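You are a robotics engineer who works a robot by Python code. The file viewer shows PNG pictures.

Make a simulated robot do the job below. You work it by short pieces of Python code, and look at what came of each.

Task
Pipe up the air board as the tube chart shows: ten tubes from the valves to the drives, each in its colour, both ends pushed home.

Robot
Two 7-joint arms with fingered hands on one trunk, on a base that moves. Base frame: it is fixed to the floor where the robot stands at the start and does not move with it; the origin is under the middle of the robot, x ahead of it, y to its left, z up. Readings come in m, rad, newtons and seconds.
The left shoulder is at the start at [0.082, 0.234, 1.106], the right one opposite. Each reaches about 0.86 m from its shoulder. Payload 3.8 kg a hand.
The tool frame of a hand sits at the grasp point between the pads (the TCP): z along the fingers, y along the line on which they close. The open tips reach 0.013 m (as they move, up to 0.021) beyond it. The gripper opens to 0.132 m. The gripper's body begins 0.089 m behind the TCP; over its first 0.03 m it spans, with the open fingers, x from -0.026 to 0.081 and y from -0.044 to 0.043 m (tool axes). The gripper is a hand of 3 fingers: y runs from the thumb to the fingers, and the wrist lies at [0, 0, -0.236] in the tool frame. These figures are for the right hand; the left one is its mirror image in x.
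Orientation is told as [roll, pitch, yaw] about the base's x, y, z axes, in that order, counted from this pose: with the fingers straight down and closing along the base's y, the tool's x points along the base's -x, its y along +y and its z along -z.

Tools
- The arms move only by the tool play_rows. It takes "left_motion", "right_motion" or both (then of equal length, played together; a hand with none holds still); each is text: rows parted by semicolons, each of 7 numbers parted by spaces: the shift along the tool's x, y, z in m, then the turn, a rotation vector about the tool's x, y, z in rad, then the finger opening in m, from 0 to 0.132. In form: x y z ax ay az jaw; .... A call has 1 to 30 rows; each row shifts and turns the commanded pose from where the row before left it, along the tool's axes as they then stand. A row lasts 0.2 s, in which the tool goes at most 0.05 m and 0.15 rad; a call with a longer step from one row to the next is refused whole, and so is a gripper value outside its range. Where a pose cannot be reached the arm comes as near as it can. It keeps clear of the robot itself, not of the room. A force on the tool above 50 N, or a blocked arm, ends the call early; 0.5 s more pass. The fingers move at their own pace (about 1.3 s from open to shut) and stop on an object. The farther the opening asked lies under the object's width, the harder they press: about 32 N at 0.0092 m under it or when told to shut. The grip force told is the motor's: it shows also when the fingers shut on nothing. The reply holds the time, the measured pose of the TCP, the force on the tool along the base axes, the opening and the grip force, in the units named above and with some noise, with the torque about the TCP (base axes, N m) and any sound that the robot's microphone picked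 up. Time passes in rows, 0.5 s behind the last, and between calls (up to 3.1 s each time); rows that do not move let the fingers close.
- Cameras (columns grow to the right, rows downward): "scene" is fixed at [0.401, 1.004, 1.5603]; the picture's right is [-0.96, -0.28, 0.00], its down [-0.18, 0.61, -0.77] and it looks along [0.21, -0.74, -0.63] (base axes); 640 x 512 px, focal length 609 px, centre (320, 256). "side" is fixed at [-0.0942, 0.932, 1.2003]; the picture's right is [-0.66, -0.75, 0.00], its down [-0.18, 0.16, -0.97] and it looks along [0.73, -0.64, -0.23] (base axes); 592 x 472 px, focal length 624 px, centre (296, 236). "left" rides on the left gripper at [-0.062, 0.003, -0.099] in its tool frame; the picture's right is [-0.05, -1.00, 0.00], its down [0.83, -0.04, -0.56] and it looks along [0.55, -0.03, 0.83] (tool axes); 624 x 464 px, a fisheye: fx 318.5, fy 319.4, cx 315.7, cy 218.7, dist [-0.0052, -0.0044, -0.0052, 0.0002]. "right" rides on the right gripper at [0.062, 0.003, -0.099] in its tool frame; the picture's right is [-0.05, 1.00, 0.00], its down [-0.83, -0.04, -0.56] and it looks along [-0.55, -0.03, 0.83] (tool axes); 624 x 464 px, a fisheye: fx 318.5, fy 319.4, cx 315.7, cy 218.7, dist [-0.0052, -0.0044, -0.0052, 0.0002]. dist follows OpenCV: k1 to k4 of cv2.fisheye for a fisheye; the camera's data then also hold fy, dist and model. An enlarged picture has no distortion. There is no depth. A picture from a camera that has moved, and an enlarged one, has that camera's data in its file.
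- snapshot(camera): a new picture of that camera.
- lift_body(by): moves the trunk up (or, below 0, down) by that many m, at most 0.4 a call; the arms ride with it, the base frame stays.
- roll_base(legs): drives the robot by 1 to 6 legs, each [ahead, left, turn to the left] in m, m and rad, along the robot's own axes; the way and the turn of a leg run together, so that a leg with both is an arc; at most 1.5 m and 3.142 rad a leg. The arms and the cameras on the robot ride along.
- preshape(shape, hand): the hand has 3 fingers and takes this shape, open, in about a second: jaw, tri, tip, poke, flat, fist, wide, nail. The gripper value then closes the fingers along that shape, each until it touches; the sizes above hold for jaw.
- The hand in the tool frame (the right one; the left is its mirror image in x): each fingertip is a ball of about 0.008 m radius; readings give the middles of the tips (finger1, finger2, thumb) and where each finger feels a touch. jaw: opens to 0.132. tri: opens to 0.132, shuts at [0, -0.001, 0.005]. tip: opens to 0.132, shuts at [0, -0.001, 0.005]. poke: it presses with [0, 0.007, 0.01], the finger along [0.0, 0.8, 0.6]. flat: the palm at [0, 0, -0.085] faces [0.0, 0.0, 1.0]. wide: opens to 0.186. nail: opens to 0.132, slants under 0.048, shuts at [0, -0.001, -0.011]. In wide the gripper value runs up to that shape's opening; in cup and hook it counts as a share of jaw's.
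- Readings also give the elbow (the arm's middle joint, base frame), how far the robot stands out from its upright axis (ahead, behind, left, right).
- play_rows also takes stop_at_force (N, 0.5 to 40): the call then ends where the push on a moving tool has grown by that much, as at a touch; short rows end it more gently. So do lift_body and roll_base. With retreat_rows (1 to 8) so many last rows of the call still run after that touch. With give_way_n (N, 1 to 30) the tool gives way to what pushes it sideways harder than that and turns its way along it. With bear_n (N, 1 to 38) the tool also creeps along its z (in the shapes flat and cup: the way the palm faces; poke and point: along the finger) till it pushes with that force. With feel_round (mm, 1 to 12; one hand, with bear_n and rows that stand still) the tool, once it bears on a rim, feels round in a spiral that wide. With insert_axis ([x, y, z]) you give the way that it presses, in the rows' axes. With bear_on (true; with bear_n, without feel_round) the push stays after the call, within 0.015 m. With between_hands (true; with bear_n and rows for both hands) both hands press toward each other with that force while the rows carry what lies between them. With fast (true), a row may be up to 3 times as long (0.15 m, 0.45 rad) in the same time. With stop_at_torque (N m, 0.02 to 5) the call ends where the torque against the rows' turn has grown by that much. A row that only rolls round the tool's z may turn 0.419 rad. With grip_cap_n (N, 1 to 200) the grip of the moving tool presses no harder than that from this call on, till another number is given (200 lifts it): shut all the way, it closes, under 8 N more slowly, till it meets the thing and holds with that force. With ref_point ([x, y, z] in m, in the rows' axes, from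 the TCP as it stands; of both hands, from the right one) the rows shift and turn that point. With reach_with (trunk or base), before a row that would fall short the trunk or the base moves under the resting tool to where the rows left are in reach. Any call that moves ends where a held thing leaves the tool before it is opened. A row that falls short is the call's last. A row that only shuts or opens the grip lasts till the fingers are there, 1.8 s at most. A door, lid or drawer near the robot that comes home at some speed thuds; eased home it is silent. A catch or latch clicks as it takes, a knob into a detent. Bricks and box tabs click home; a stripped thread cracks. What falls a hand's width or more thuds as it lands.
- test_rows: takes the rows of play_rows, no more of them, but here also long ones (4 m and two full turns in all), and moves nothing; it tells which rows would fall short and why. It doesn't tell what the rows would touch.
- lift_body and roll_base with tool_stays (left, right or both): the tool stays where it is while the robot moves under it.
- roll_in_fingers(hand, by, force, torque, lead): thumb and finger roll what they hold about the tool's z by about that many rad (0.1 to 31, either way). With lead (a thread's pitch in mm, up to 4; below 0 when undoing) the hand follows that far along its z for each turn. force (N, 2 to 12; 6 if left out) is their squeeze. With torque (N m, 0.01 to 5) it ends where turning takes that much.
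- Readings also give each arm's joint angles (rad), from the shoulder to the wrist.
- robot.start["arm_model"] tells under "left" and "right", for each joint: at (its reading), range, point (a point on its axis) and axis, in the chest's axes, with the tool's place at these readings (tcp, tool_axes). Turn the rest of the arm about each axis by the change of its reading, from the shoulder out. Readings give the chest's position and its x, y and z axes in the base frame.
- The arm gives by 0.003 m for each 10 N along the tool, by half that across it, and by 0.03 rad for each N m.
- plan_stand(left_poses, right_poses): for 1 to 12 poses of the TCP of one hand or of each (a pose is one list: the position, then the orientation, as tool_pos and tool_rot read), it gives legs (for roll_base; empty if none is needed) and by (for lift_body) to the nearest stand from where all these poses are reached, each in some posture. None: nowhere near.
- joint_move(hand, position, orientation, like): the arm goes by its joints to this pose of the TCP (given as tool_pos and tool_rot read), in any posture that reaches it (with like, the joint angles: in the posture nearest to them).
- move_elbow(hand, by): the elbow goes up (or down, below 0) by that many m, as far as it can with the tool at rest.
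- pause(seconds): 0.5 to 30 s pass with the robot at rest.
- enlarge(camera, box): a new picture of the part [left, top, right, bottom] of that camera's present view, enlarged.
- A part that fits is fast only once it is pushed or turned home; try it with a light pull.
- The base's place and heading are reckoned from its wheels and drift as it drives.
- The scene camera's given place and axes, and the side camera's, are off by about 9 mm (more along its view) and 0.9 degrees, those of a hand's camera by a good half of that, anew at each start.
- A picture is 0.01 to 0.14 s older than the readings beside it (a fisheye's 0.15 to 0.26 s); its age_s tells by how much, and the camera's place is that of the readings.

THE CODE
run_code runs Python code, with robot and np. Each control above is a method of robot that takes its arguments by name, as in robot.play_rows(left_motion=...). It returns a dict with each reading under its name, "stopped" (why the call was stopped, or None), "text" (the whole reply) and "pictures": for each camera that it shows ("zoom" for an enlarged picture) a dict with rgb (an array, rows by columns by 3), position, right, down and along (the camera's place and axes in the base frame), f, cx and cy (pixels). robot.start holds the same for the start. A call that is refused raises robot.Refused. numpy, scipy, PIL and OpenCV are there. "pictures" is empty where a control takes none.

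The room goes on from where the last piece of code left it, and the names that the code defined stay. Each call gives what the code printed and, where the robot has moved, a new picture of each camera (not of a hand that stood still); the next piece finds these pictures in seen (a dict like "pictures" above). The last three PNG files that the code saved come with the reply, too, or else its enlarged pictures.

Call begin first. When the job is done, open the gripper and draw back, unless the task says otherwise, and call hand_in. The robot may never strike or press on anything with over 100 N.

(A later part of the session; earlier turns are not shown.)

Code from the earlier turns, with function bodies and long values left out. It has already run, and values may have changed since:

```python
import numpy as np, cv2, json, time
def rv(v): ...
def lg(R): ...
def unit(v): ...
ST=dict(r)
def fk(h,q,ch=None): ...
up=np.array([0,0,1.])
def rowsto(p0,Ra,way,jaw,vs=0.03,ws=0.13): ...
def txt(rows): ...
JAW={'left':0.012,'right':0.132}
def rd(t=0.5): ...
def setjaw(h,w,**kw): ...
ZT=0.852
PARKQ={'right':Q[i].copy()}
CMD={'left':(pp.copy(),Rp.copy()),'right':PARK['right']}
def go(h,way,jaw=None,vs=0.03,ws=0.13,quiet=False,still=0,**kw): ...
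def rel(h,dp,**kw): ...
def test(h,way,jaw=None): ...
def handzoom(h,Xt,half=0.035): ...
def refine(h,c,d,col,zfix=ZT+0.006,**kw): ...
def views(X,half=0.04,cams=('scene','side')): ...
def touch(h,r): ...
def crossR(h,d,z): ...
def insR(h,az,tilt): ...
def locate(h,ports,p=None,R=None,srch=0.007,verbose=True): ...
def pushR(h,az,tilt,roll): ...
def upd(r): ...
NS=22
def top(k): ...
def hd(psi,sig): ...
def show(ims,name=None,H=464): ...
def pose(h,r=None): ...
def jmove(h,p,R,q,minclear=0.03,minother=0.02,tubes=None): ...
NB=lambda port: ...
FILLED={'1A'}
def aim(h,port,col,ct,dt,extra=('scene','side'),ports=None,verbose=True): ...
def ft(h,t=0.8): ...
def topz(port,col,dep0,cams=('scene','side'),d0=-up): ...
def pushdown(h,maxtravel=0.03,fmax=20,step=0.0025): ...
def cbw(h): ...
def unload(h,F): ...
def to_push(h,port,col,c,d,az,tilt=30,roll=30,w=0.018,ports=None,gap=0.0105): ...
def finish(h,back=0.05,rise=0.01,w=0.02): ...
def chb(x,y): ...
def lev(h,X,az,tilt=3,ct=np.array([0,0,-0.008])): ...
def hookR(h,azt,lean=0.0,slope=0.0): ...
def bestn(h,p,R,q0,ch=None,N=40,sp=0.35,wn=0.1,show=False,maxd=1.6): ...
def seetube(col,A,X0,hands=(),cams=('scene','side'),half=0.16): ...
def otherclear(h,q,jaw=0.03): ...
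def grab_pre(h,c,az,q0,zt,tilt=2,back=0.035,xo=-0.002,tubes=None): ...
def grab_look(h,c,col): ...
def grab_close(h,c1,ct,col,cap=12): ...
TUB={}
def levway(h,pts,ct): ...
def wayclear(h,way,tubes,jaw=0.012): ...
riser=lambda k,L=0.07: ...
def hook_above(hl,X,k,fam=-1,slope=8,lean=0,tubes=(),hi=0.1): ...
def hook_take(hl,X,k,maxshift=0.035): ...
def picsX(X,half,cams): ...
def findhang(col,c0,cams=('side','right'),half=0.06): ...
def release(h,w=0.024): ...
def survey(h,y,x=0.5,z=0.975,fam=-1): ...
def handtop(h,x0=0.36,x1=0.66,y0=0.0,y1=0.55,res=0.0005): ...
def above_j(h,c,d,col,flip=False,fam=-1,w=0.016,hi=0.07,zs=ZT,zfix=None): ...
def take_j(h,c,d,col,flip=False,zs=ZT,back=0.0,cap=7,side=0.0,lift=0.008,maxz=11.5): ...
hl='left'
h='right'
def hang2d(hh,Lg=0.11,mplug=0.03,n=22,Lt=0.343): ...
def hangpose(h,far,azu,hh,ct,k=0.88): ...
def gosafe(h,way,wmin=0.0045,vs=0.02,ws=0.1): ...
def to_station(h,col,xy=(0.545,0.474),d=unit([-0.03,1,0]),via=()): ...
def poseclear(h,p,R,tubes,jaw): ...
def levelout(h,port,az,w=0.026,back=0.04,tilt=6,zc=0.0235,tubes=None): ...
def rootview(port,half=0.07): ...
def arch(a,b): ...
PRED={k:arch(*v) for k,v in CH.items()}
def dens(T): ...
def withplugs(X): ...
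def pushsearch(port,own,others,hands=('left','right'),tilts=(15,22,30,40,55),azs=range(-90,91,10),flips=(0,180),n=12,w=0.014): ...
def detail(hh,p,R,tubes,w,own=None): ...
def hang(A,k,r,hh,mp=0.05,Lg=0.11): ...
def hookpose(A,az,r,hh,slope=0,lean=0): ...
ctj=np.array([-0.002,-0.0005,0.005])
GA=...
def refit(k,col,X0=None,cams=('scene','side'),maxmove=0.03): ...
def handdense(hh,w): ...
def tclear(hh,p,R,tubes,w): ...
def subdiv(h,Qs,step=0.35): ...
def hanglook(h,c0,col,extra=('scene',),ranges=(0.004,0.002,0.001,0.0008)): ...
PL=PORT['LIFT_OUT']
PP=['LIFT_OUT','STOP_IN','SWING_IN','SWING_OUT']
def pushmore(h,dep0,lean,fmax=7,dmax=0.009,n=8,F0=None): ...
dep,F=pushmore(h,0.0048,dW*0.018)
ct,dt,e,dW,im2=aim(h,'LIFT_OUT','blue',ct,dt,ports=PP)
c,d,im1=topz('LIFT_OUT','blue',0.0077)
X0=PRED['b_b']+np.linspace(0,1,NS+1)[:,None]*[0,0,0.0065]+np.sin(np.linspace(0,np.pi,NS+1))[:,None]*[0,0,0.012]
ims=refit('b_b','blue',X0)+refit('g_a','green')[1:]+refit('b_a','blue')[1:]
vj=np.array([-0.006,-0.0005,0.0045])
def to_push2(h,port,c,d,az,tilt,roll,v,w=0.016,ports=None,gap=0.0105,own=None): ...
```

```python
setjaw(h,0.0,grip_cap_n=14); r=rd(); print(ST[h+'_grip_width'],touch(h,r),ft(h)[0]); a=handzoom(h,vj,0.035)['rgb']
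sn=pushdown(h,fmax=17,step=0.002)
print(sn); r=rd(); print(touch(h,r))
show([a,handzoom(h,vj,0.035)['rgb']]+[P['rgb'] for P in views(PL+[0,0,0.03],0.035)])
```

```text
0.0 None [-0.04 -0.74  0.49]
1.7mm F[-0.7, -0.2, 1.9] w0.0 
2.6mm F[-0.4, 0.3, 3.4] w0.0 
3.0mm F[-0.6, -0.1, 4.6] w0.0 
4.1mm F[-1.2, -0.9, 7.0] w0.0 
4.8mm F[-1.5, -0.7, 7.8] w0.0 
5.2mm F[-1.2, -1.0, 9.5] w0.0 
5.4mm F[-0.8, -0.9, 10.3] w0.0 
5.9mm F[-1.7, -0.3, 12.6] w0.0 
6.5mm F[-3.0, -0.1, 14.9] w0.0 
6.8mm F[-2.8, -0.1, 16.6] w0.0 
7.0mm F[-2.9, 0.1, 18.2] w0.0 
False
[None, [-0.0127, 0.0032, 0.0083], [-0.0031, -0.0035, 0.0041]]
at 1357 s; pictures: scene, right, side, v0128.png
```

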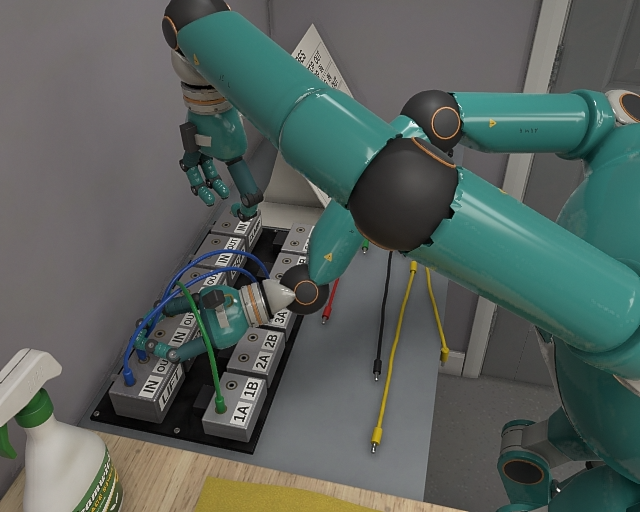

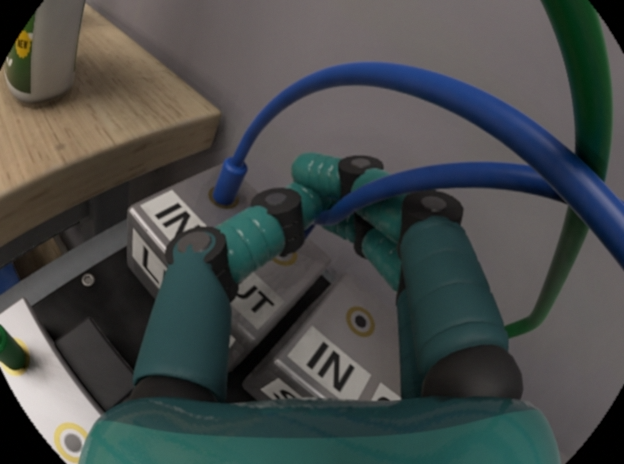

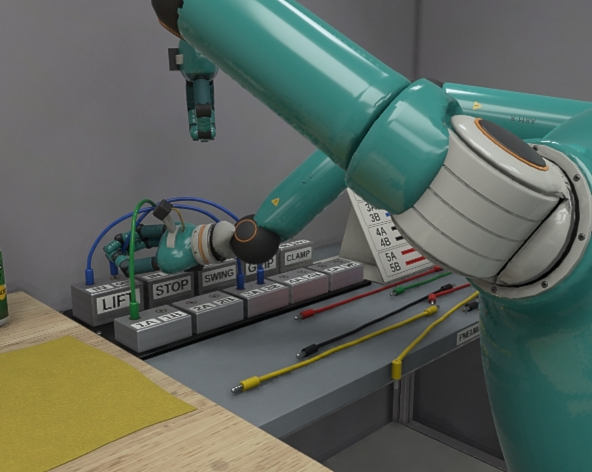

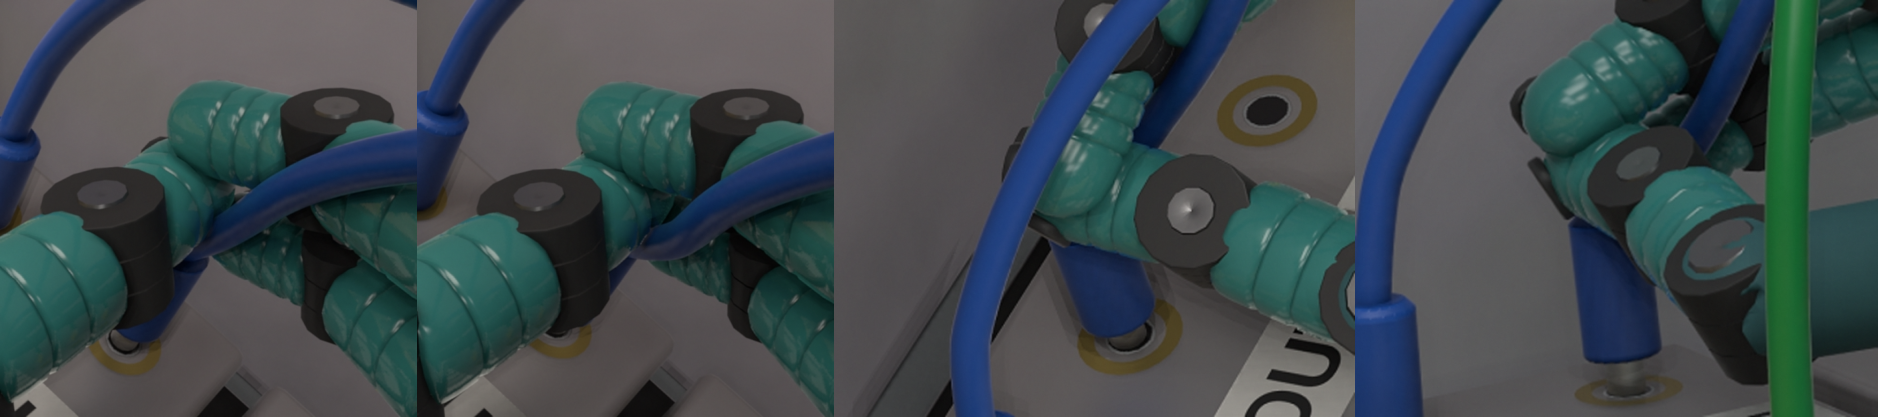

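```python
def wiggle(h,dv,n=4):
    for i in range(n):
        p,R=CMD[h]; r=upd(robot.play_rows(**{h+'_motion':txt(rowsto(p,R,[(p+dv,R)],JAW[h],0.002)+[[0,0,0,0,0,0,JAW[h]]]*3)})); CMD[h]=(p+dv,R)
        hd_=[l for l in r['text'].split('\n') if 'heard' in l]; print(np.round(pose(h)[0]*1e3,1),np.round(ST[h+'_mean force'],1),hd_)
        if any('snap' in l for l in hd_): return True
    return False
sn=wiggle(h,-0.001*hd(20,0),4)
show([handzoom(h,vj,0.035)['rgb']]+[P['rgb'] for P in views(PL+[0,0,0.03],0.035)])
```

```text
[783.7 514.4 948.1] [-2.7 -0.9 17.3] []
[783.2 514.4 943.6] [-1.3 -1.  11.8] ['heard: snap']
at 1359 s; pictures: scene, right, side, v0129.png
```

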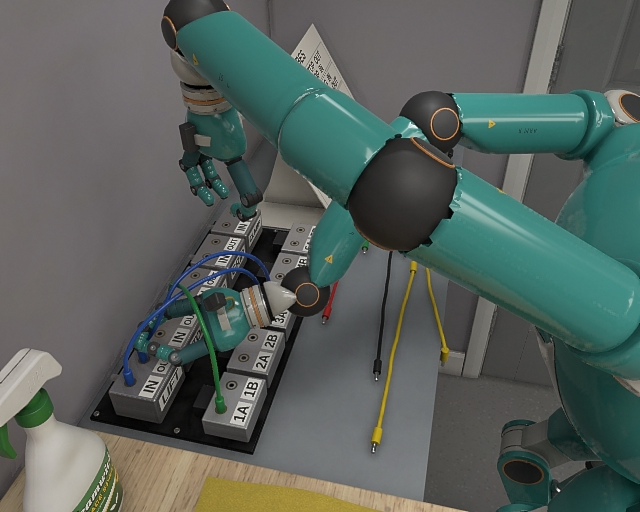

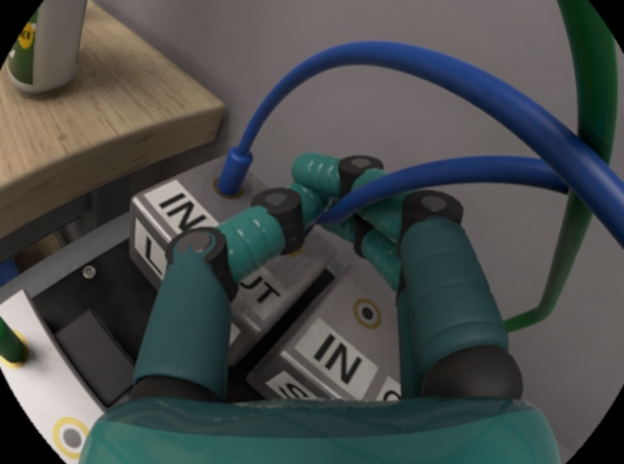

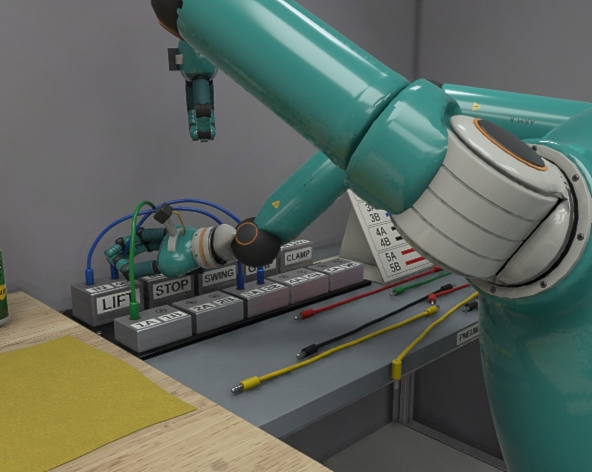

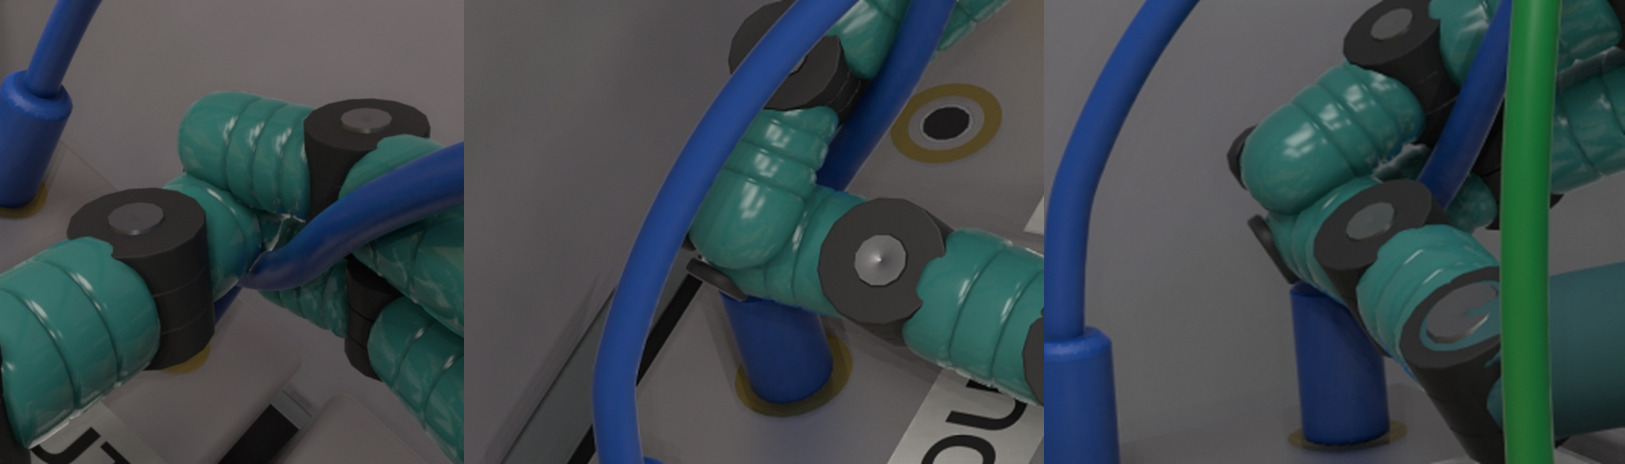

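```python
release(h,0.018); FILLED.add('LIFT_OUT')
p,R=CMD[h]; p1,R1=lev(h,PL+[0,0,0.028]-0.004*hd(25,0),25,4,np.array([0,0,0.005])); wv=lg(R1@R.T); v=np.array([0,0,0.005]); a=p+R@v; b=p1+R1@v
way=[((a+(b-a)*f)-(rv(wv*f)@R)@v,rv(wv*f)@R) for f in (0.33,0.66,1)]
wayclear(h,way,list(TUB.values()),jaw=0.018)
for P in way:
    go(h,P,vs=0.008,ws=0.07,quiet=True); F,T=ft(h); print(F)
    if np.linalg.norm(F)>1.0: break
c,d,ims=topz('LIFT_OUT','blue',0.0143); show(ims+[handzoom(h,vj,0.05)['rgb']])
```

```text
right at [0.7829 0.5141 0.9435] cmd-meas [-0.8  0.1 -9.8] 0.9deg F [-0.7, -0.1, 12.1] w 0.0 g 14.0 q [ 2.36  0.04 -2.3   1.12  0.21 -0.72 -2.7 ]
home push [-1.37 -0.81 12.93]
room 0.006 tubes [ 0.007  0.017 -0.006]
room 0.009 tubes [ 0.013  0.018 -0.001]
room 0.004 tubes [ 0.02   0.015 -0.001]
[0.13 0.   0.  ]
[-0.29 -0.11 -0.39]
[-0.14 -0.38  0.01]
LIFT_OUT depth 14.5 lean [-0.8 -0.1] inl 28
at 1370 s; pictures: scene, right, side, v0130.png
```

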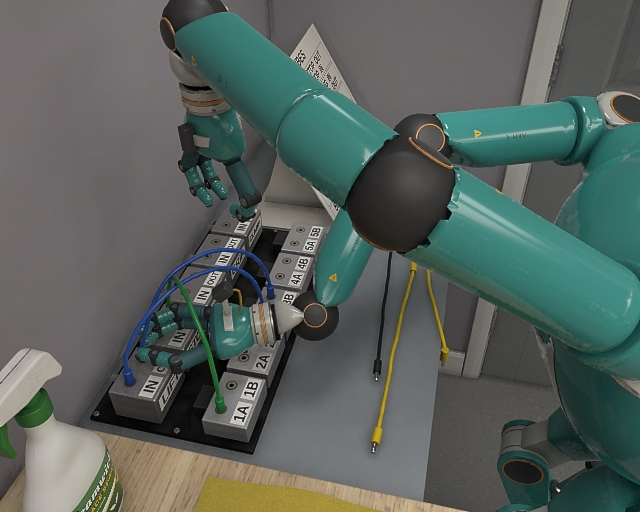

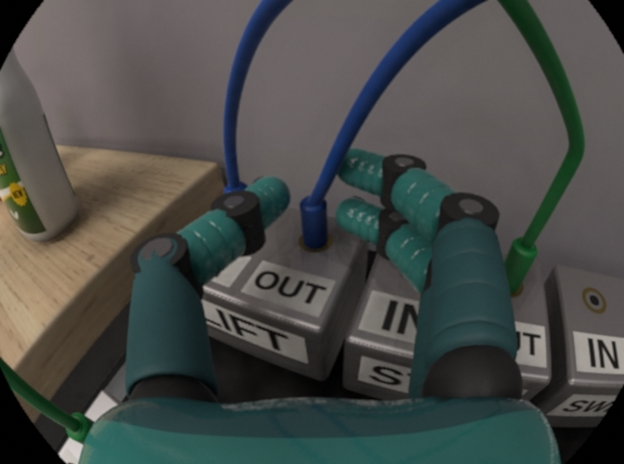

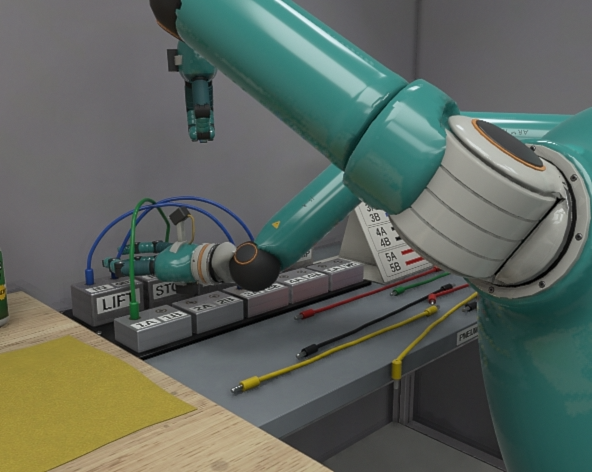

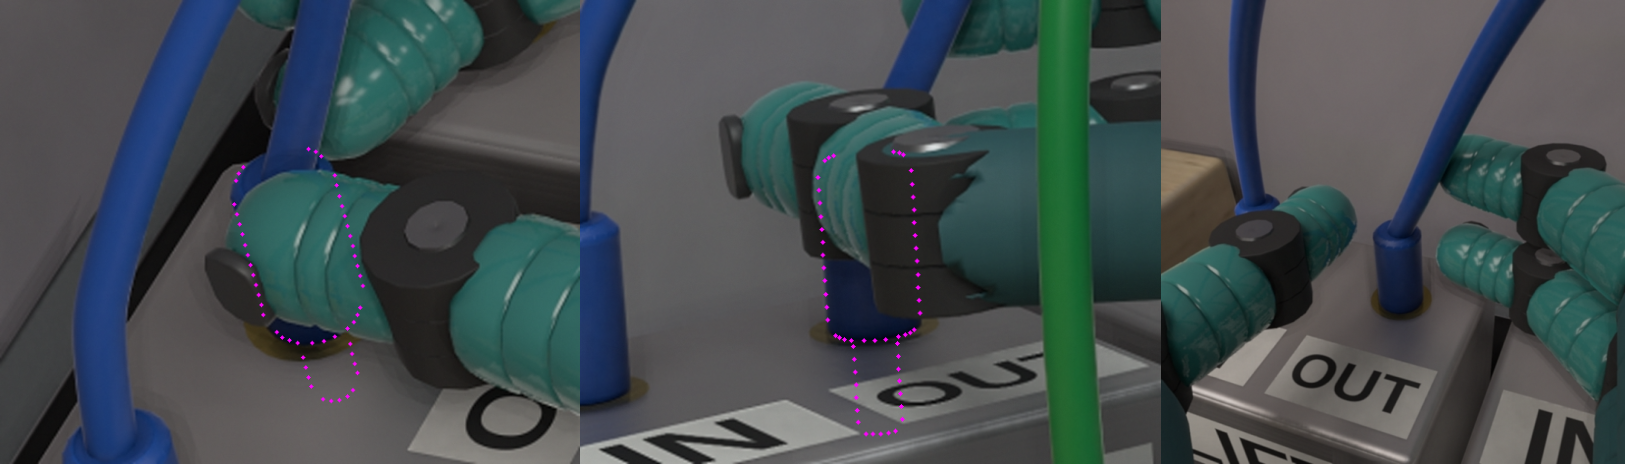

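```python
R=CMD[h][1]; rel(h,R[:,1]*0.006+[0,0,-0.002],vs=0.005,quiet=True); setjaw(h,0.028)
rel(h,-0.035*hd(25,0),vs=0.008,quiet=True); print(ft(h)[0])
X0=PRED['b_b']+np.sin(np.linspace(0,np.pi,NS+1))[:,None]*[0,0,0.012]
ims=refit('b_b','blue',X0); print(np.round((TUB['b_b'][-5:]-top('LIFT_OUT'))*1e3,1))
show(ims+[P['rgb'] for P in views(PL+[0,0,0.05],0.045)])
```

```text
[0.   0.32 0.15]
b_b moved 16.4
[[-12.4 -27.3  53.5]
 [ -9.1 -19.6  40.2]
 [ -6.1 -12.7  26.4]
 [ -3.1  -6.3  12.4]
 [ -0.8  -1.   -1.8]]
at 1374 s; pictures: scene, right, side, v0131.png
```

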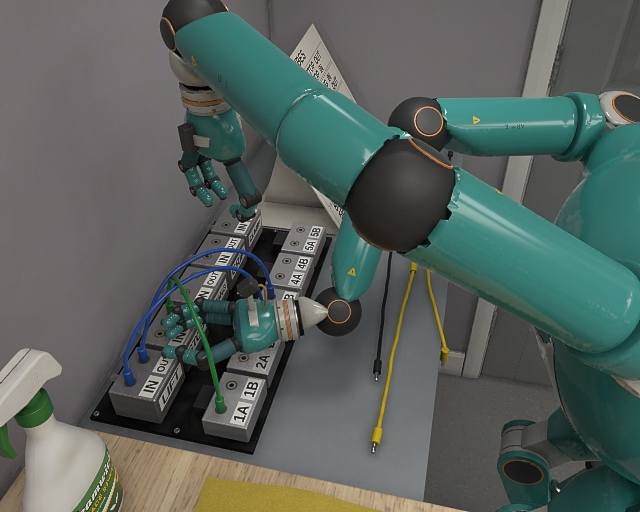

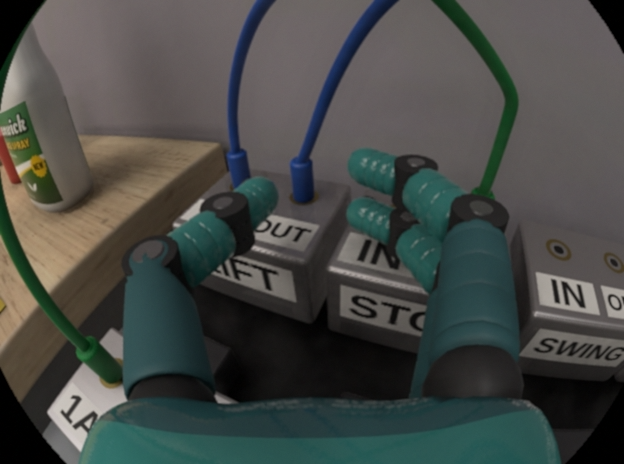

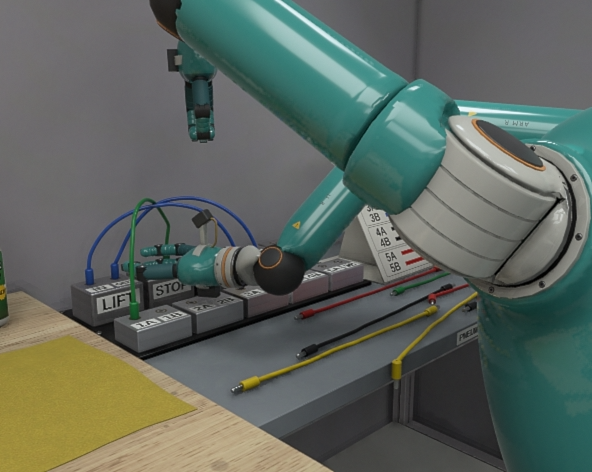

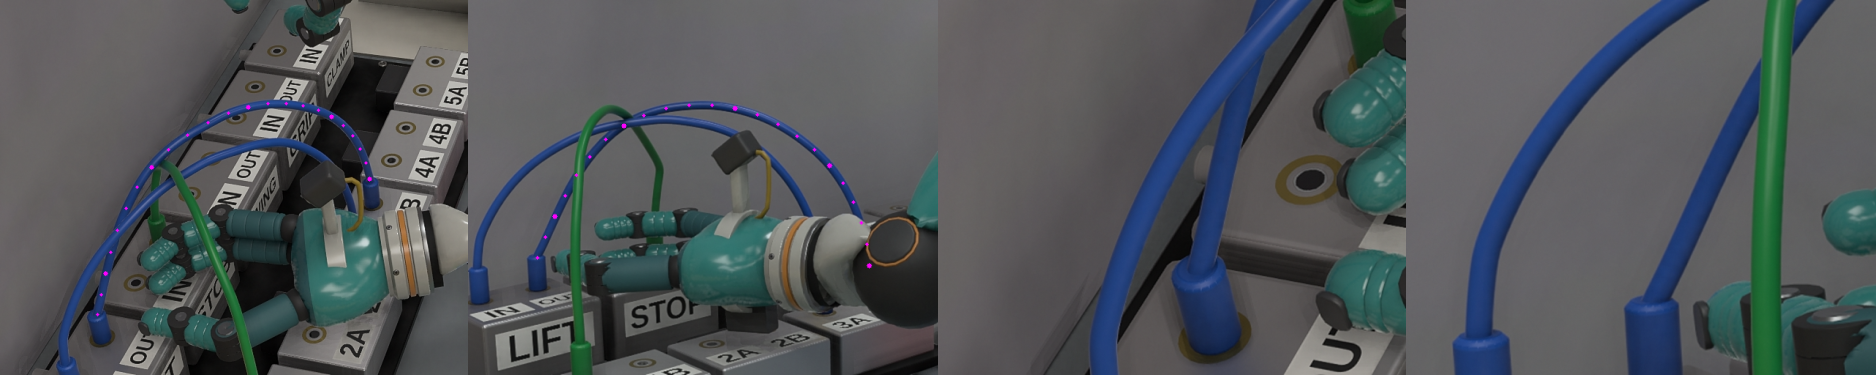

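```python
def nudge(h,port,azlean,az,w=0.016,r0=0.033,r1=0.0105,hc=0.02,tilt=3):
    R=insR(h,az,tilt); f=np.array([0,0.0085+w/2,0.005]); u=hd(azlean,0)
    P=[(top(port)+[0,0,hc]+u*r_-R@f,R) for r_ in (r0,r1)]
    wayclear(h,P,[T for T in TUB.values()],jaw=w)
    setjaw(h,w); go(h,P[0],vs=0.01,quiet=True); go(h,P[1],vs=0.005,quiet=True); rd(1.0); print(ft(h)[0])
    a=views(top(port)+[0,0,0.02],0.04); go(h,P[0],vs=0.005,quiet=True); rd(); return [P_['rgb'] for P_ in a+views(top(port)+[0,0,0.02],0.04)]
show(nudge(h,'LIFT_OUT',-115,22))
```

```text
room 0.002 tubes [0.025 0.024 0.003]
room 0.018 tubes [ 0.021  0.01  -0.009]
[-0.69 -0.98  0.24]
at 1381 s; pictures: scene, right, side, v0132.png
```

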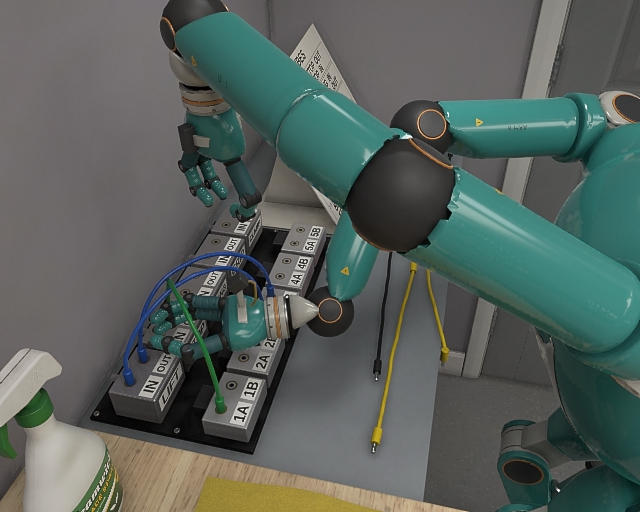

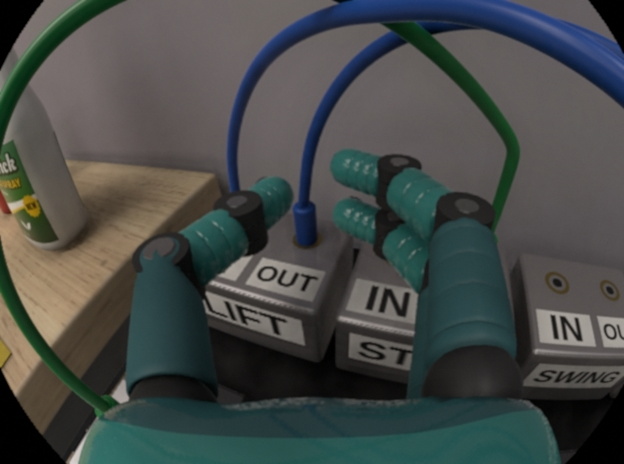

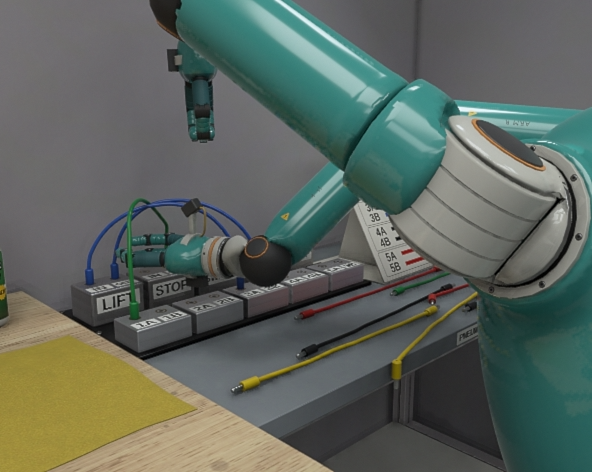

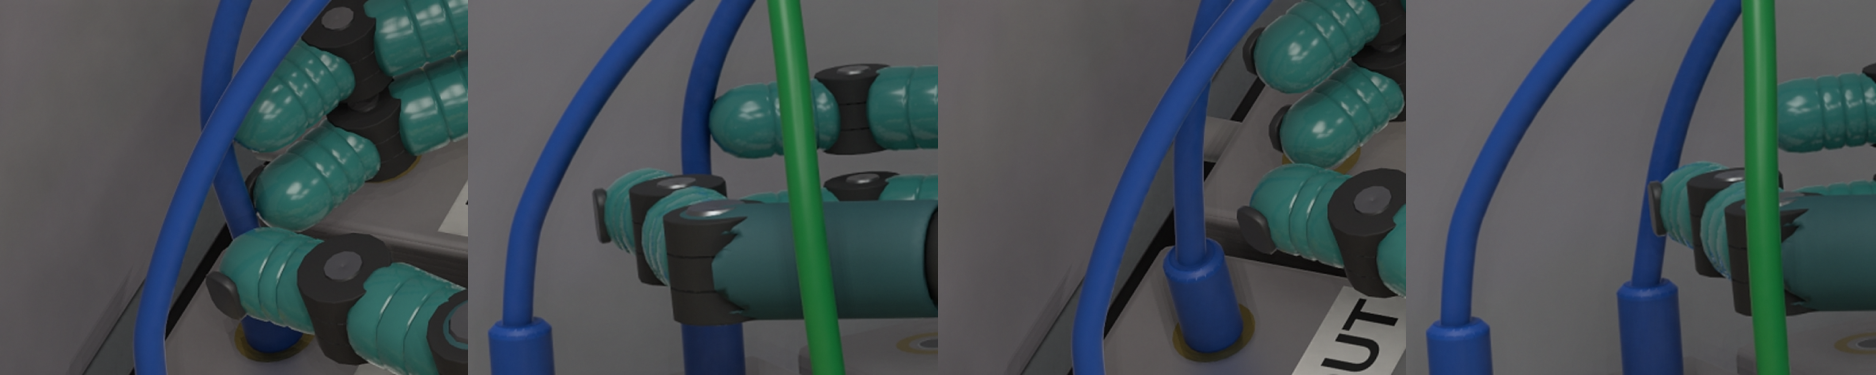

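```python
way=levway(h,[([0.74,0.482,0.955],16,3),([0.67,0.468,0.958],14,3),([0.60,0.455,0.975],14,4)],ctj)
wayclear(h,way,list(TUB.values()),jaw=0.016); go(h,way,vs=0.02,quiet=True); rd()
ims=refit('b_b','blue',PRED['b_b']+np.sin(np.linspace(0,np.pi,NS+1))[:,None]*[0,0,0.008])+refit('g_a','green',GA)[1:]+refit('b_a','blue')[1:]; show(ims)
for k in TUB: print(k,np.round(TUB[k][[6,11,16]],3).tolist())
```

```text
room 0.018 tubes [0.025 0.024 0.003]
room 0.021 tubes [0.03  0.027 0.03 ]
room 0.045 tubes [0.044 0.041 0.073]
b_b moved 9.6
g_a moved 18.3
b_a moved 0.7
g_a [[0.671, 0.544, 1.008], [0.721, 0.501, 1.043], [0.762, 0.447, 1.007]]
b_a [[0.687, 0.393, 1.003], [0.724, 0.453, 1.031], [0.762, 0.517, 1.009]]
b_b [[0.693, 0.356, 0.998], [0.732, 0.413, 1.03], [0.771, 0.477, 1.015]]
at 1384 s; pictures: scene, right, side, v0133.png
```

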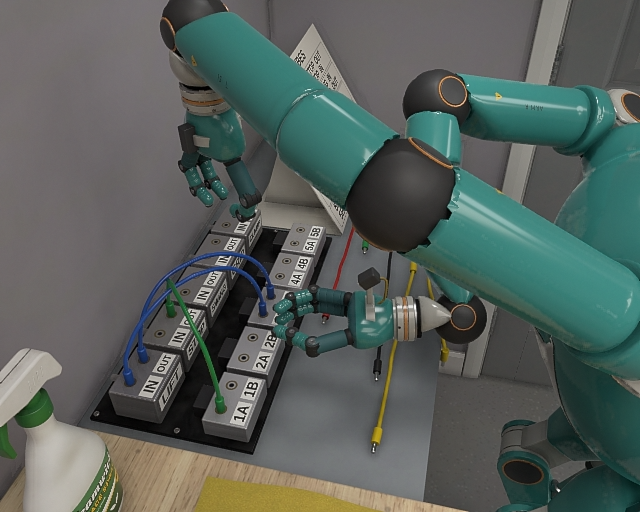

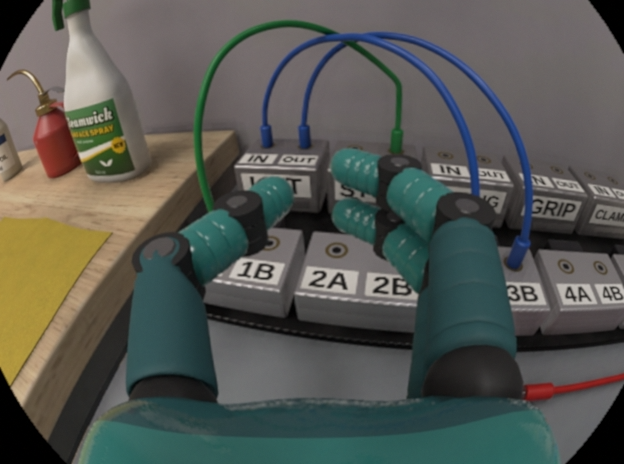

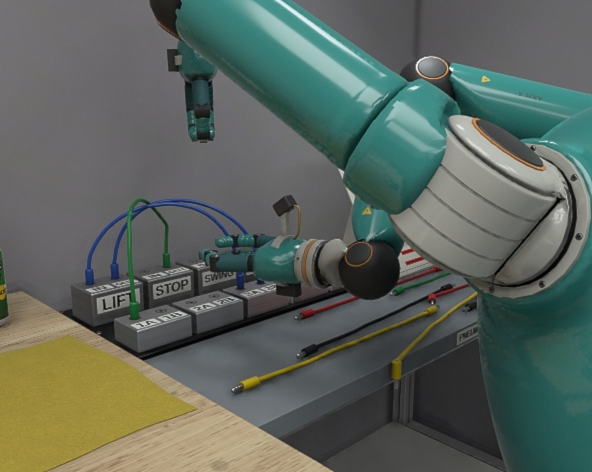

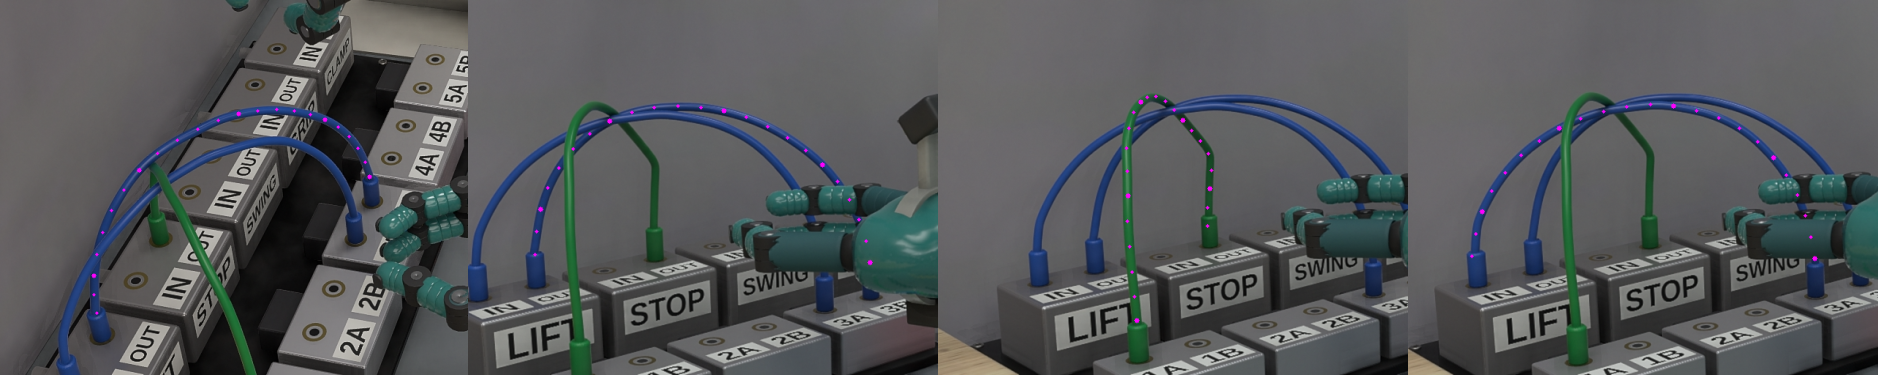

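```python
t,R_,_,_=fk(hl,PARKQ[hl]); r=jmove(hl,t,R_,PARKQ[hl],tubes=list(TUB.values()))
way=levway(h,[([0.575,0.44,1.03],20,15)],ctj); print(test(h,way)[:100]); go(h,way,vs=0.03,quiet=True)
out=above_j(h,np.array([0.546,0.104,0.856]),np.array([0,1,0.]),'green')
if out is not None:
    c,d,im=out; print(c,d); show([im])
```

```text
jmove left 0.084 bottle 0.134 stopped None [2.328, 1.672, -0.916, 1.543, 1.593, -1.613, -1.206] err [ 0.8  1.4 -0.4]
every row is in reach
right at [0.5735 0.44   1.0343] cmd-meas [-2.4 -1.9 -1.1] 0.2deg F [-0.6, -0.5, -0.1] w 0.016 g 0.0 q [ 2.55  0.34 -1.77  2.05  0.61 -1.52 -2.49]
right [ 2.46  1.22 -1.91  2.02  1.96 -1.24 -2.  ] marg 0.50 clear 0.163 elbow [ 0.4  -0.14  1.26]
jmove right 0.045 valves 0.177 stopped None [2.363, 1.237, -1.794, 2.021, 1.916, -1.299, -1.976] err [ 0.2 -0.2  1.5]
plug green [0.5467 0.1042 0.856 ] [ 0.0516  0.9987 -0.0005] inl 12 / 17 
shift [ 0.701   0.1584 -0.0007]
[0.5467 0.1042 0.856 ] [0.0516 0.9987 0.    ]
at 1391 s; pictures: scene, right, left, side, v0134.png
```

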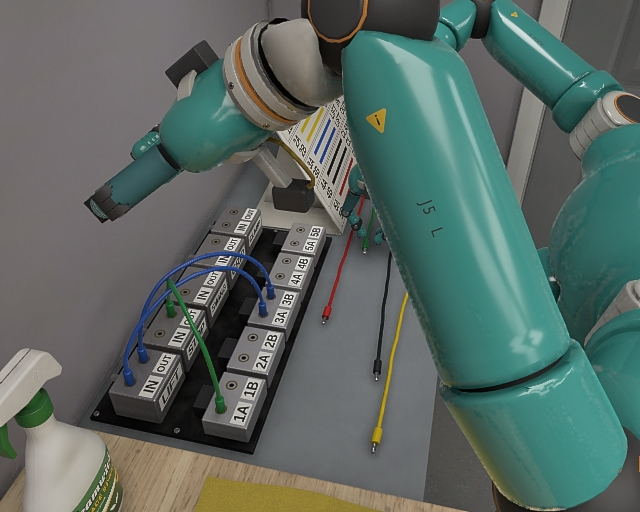

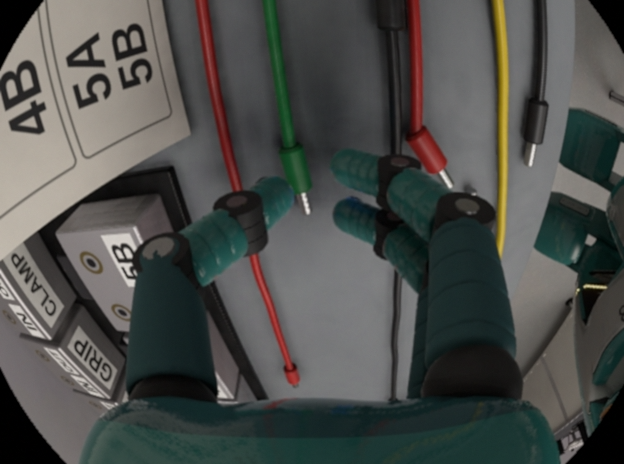

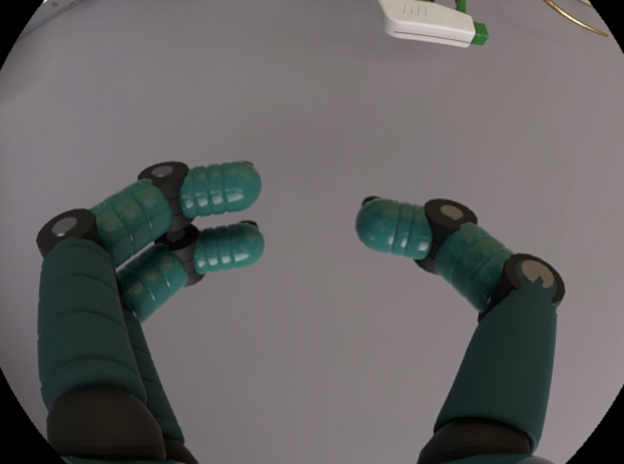

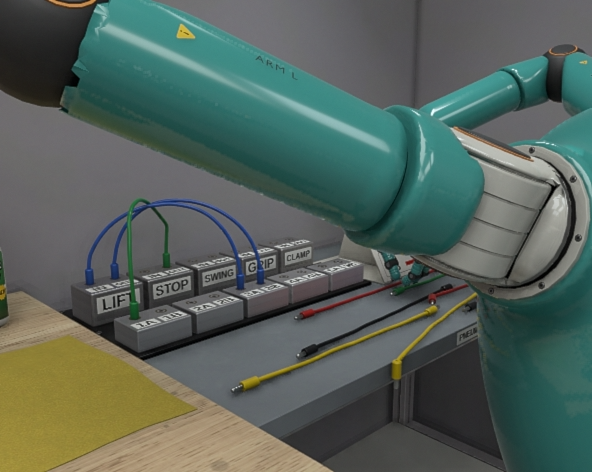

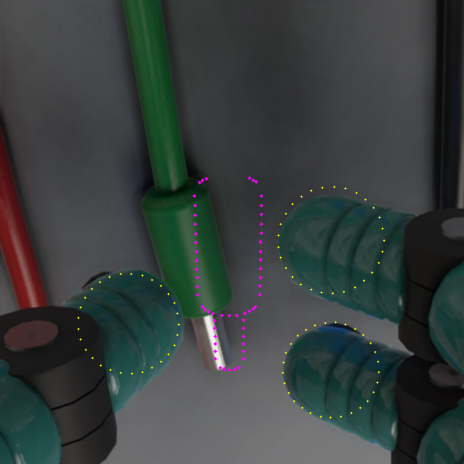

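```python
c,d,im,inl=refine(h,np.array([0.5535,0.104,0.856]),unit([-0.1,1,0]),'green',zfix=0.856,ranges=(0.005,0.003,0.002,0.001)); d=unit([d[0],d[1],0])
R=crossR(h,d,-up); go(h,(np.array([c[0],c[1],ZT+0.0145+0.016]),R),still=2,quiet=True); rd()
c,d,im2,inl=refine(h,c,d,'green',zfix=0.856); d=unit([d[0],d[1],0]); show([im,im2])
```

```text
plug green [0.5542 0.1043 0.856 ] [-0.1482  0.989  -0.003 ] inl 48 / 54 
shift [ 0.7386  0.2778 -0.0188]
plug green [0.5539 0.1041 0.856 ] [-0.1433  0.9897 -0.0001] inl 50 / 56 
shift [-0.3405 -0.217   0.0096]
at 1393 s; pictures: scene, right, side, v0135.png
```

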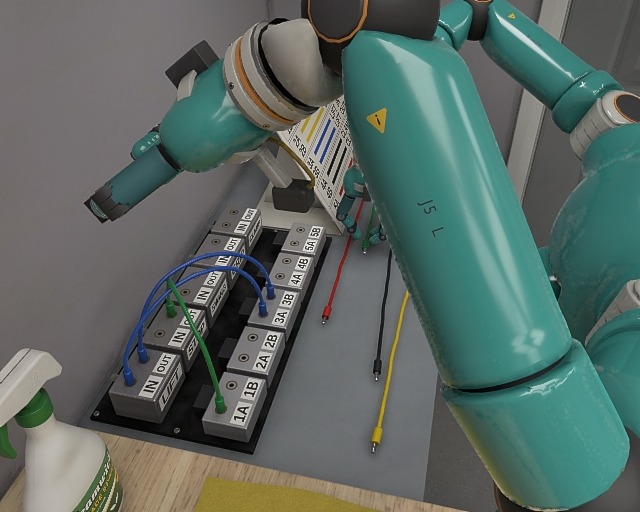

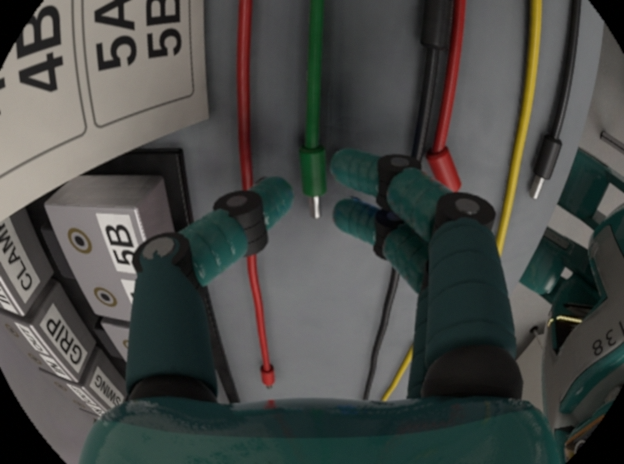

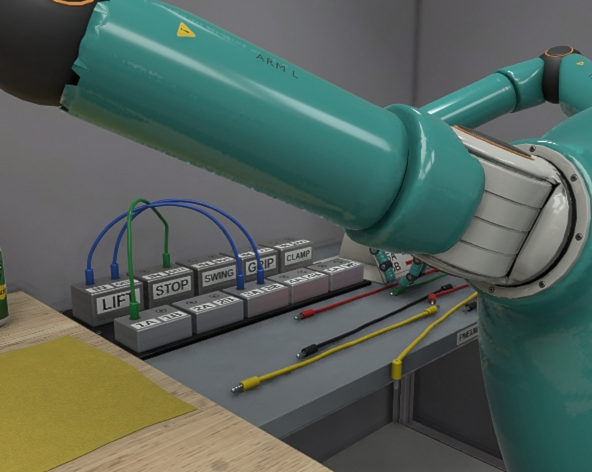

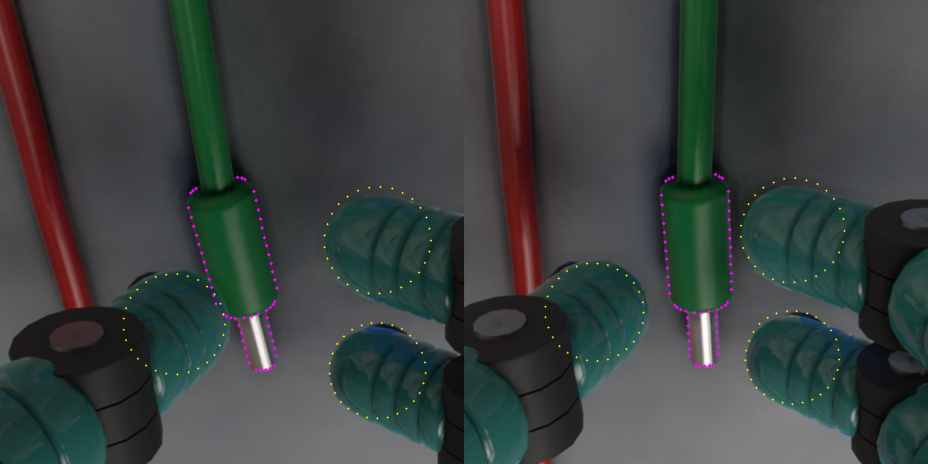

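```python
out=take_j(h,c,d,'green')
if out is not None:
    ct,dt,ims=out
    if ST[h+'_grip_width']>0.004:
        rel(h,[0,0,0.008],vs=0.006,quiet=True)
        out=to_station(h,'green',xy=(0.54,0.48),via=[(0.548,0.16),(0.54,0.24),(0.535,0.33),(0.537,0.41)])
        if out is not None: c,d,im=out; ims.append(im); print(c,d)
    show(ims)
```

```text
tips z-zs [7.5 7.6 8.7]
w 0.0099 6.5 [[0.0111, 0.0061, 0.0052], [-0.0114, 0.0051, 0.006], [-0.0007, -0.0062, 0.0054]]
plug green [-0.0002 -0.0003  0.0079] [-0.9989 -0.0443  0.0134] inl 34 / 40 
9.9 9.9 9.1 9.1 9.1 
probe 10.6 of 10.0 mm stopped F [0.0, 0.7, 0.9] touch [[0.0111, 0.0044, 0.0062], [-0.0104, 0.0057, 0.0061], [0.0, -0.0065, 0.0056]] []
right at [0.5387 0.4796 0.9258] cmd-meas [ 1.3  0.4 -2.9] 0.2deg F [-1.1, -0.2, 1.0] w 0.0178 g 0.1 q [ 2.37  0.08 -1.58  0.98  2.   -1.44 -1.83]
right at [0.5372 0.4791 0.8723] cmd-meas [ 2.8  0.9 -1.3] 0.3deg F [-0.3, 0.0, -0.1] w 0.0181 g 0.0 q [ 2.31  0.06 -1.66  1.01  1.99 -1.34 -1.81]
plug green [0.5409 0.481  0.856 ] [ 0.009   0.9993 -0.0367] inl 47 / 54 
shift [ 0.9262  1.0279 -0.0243]
[0.5409 0.481  0.856 ] [0.009 1.    0.   ]
at 1419 s; pictures: scene, right, side, v0136.png
```

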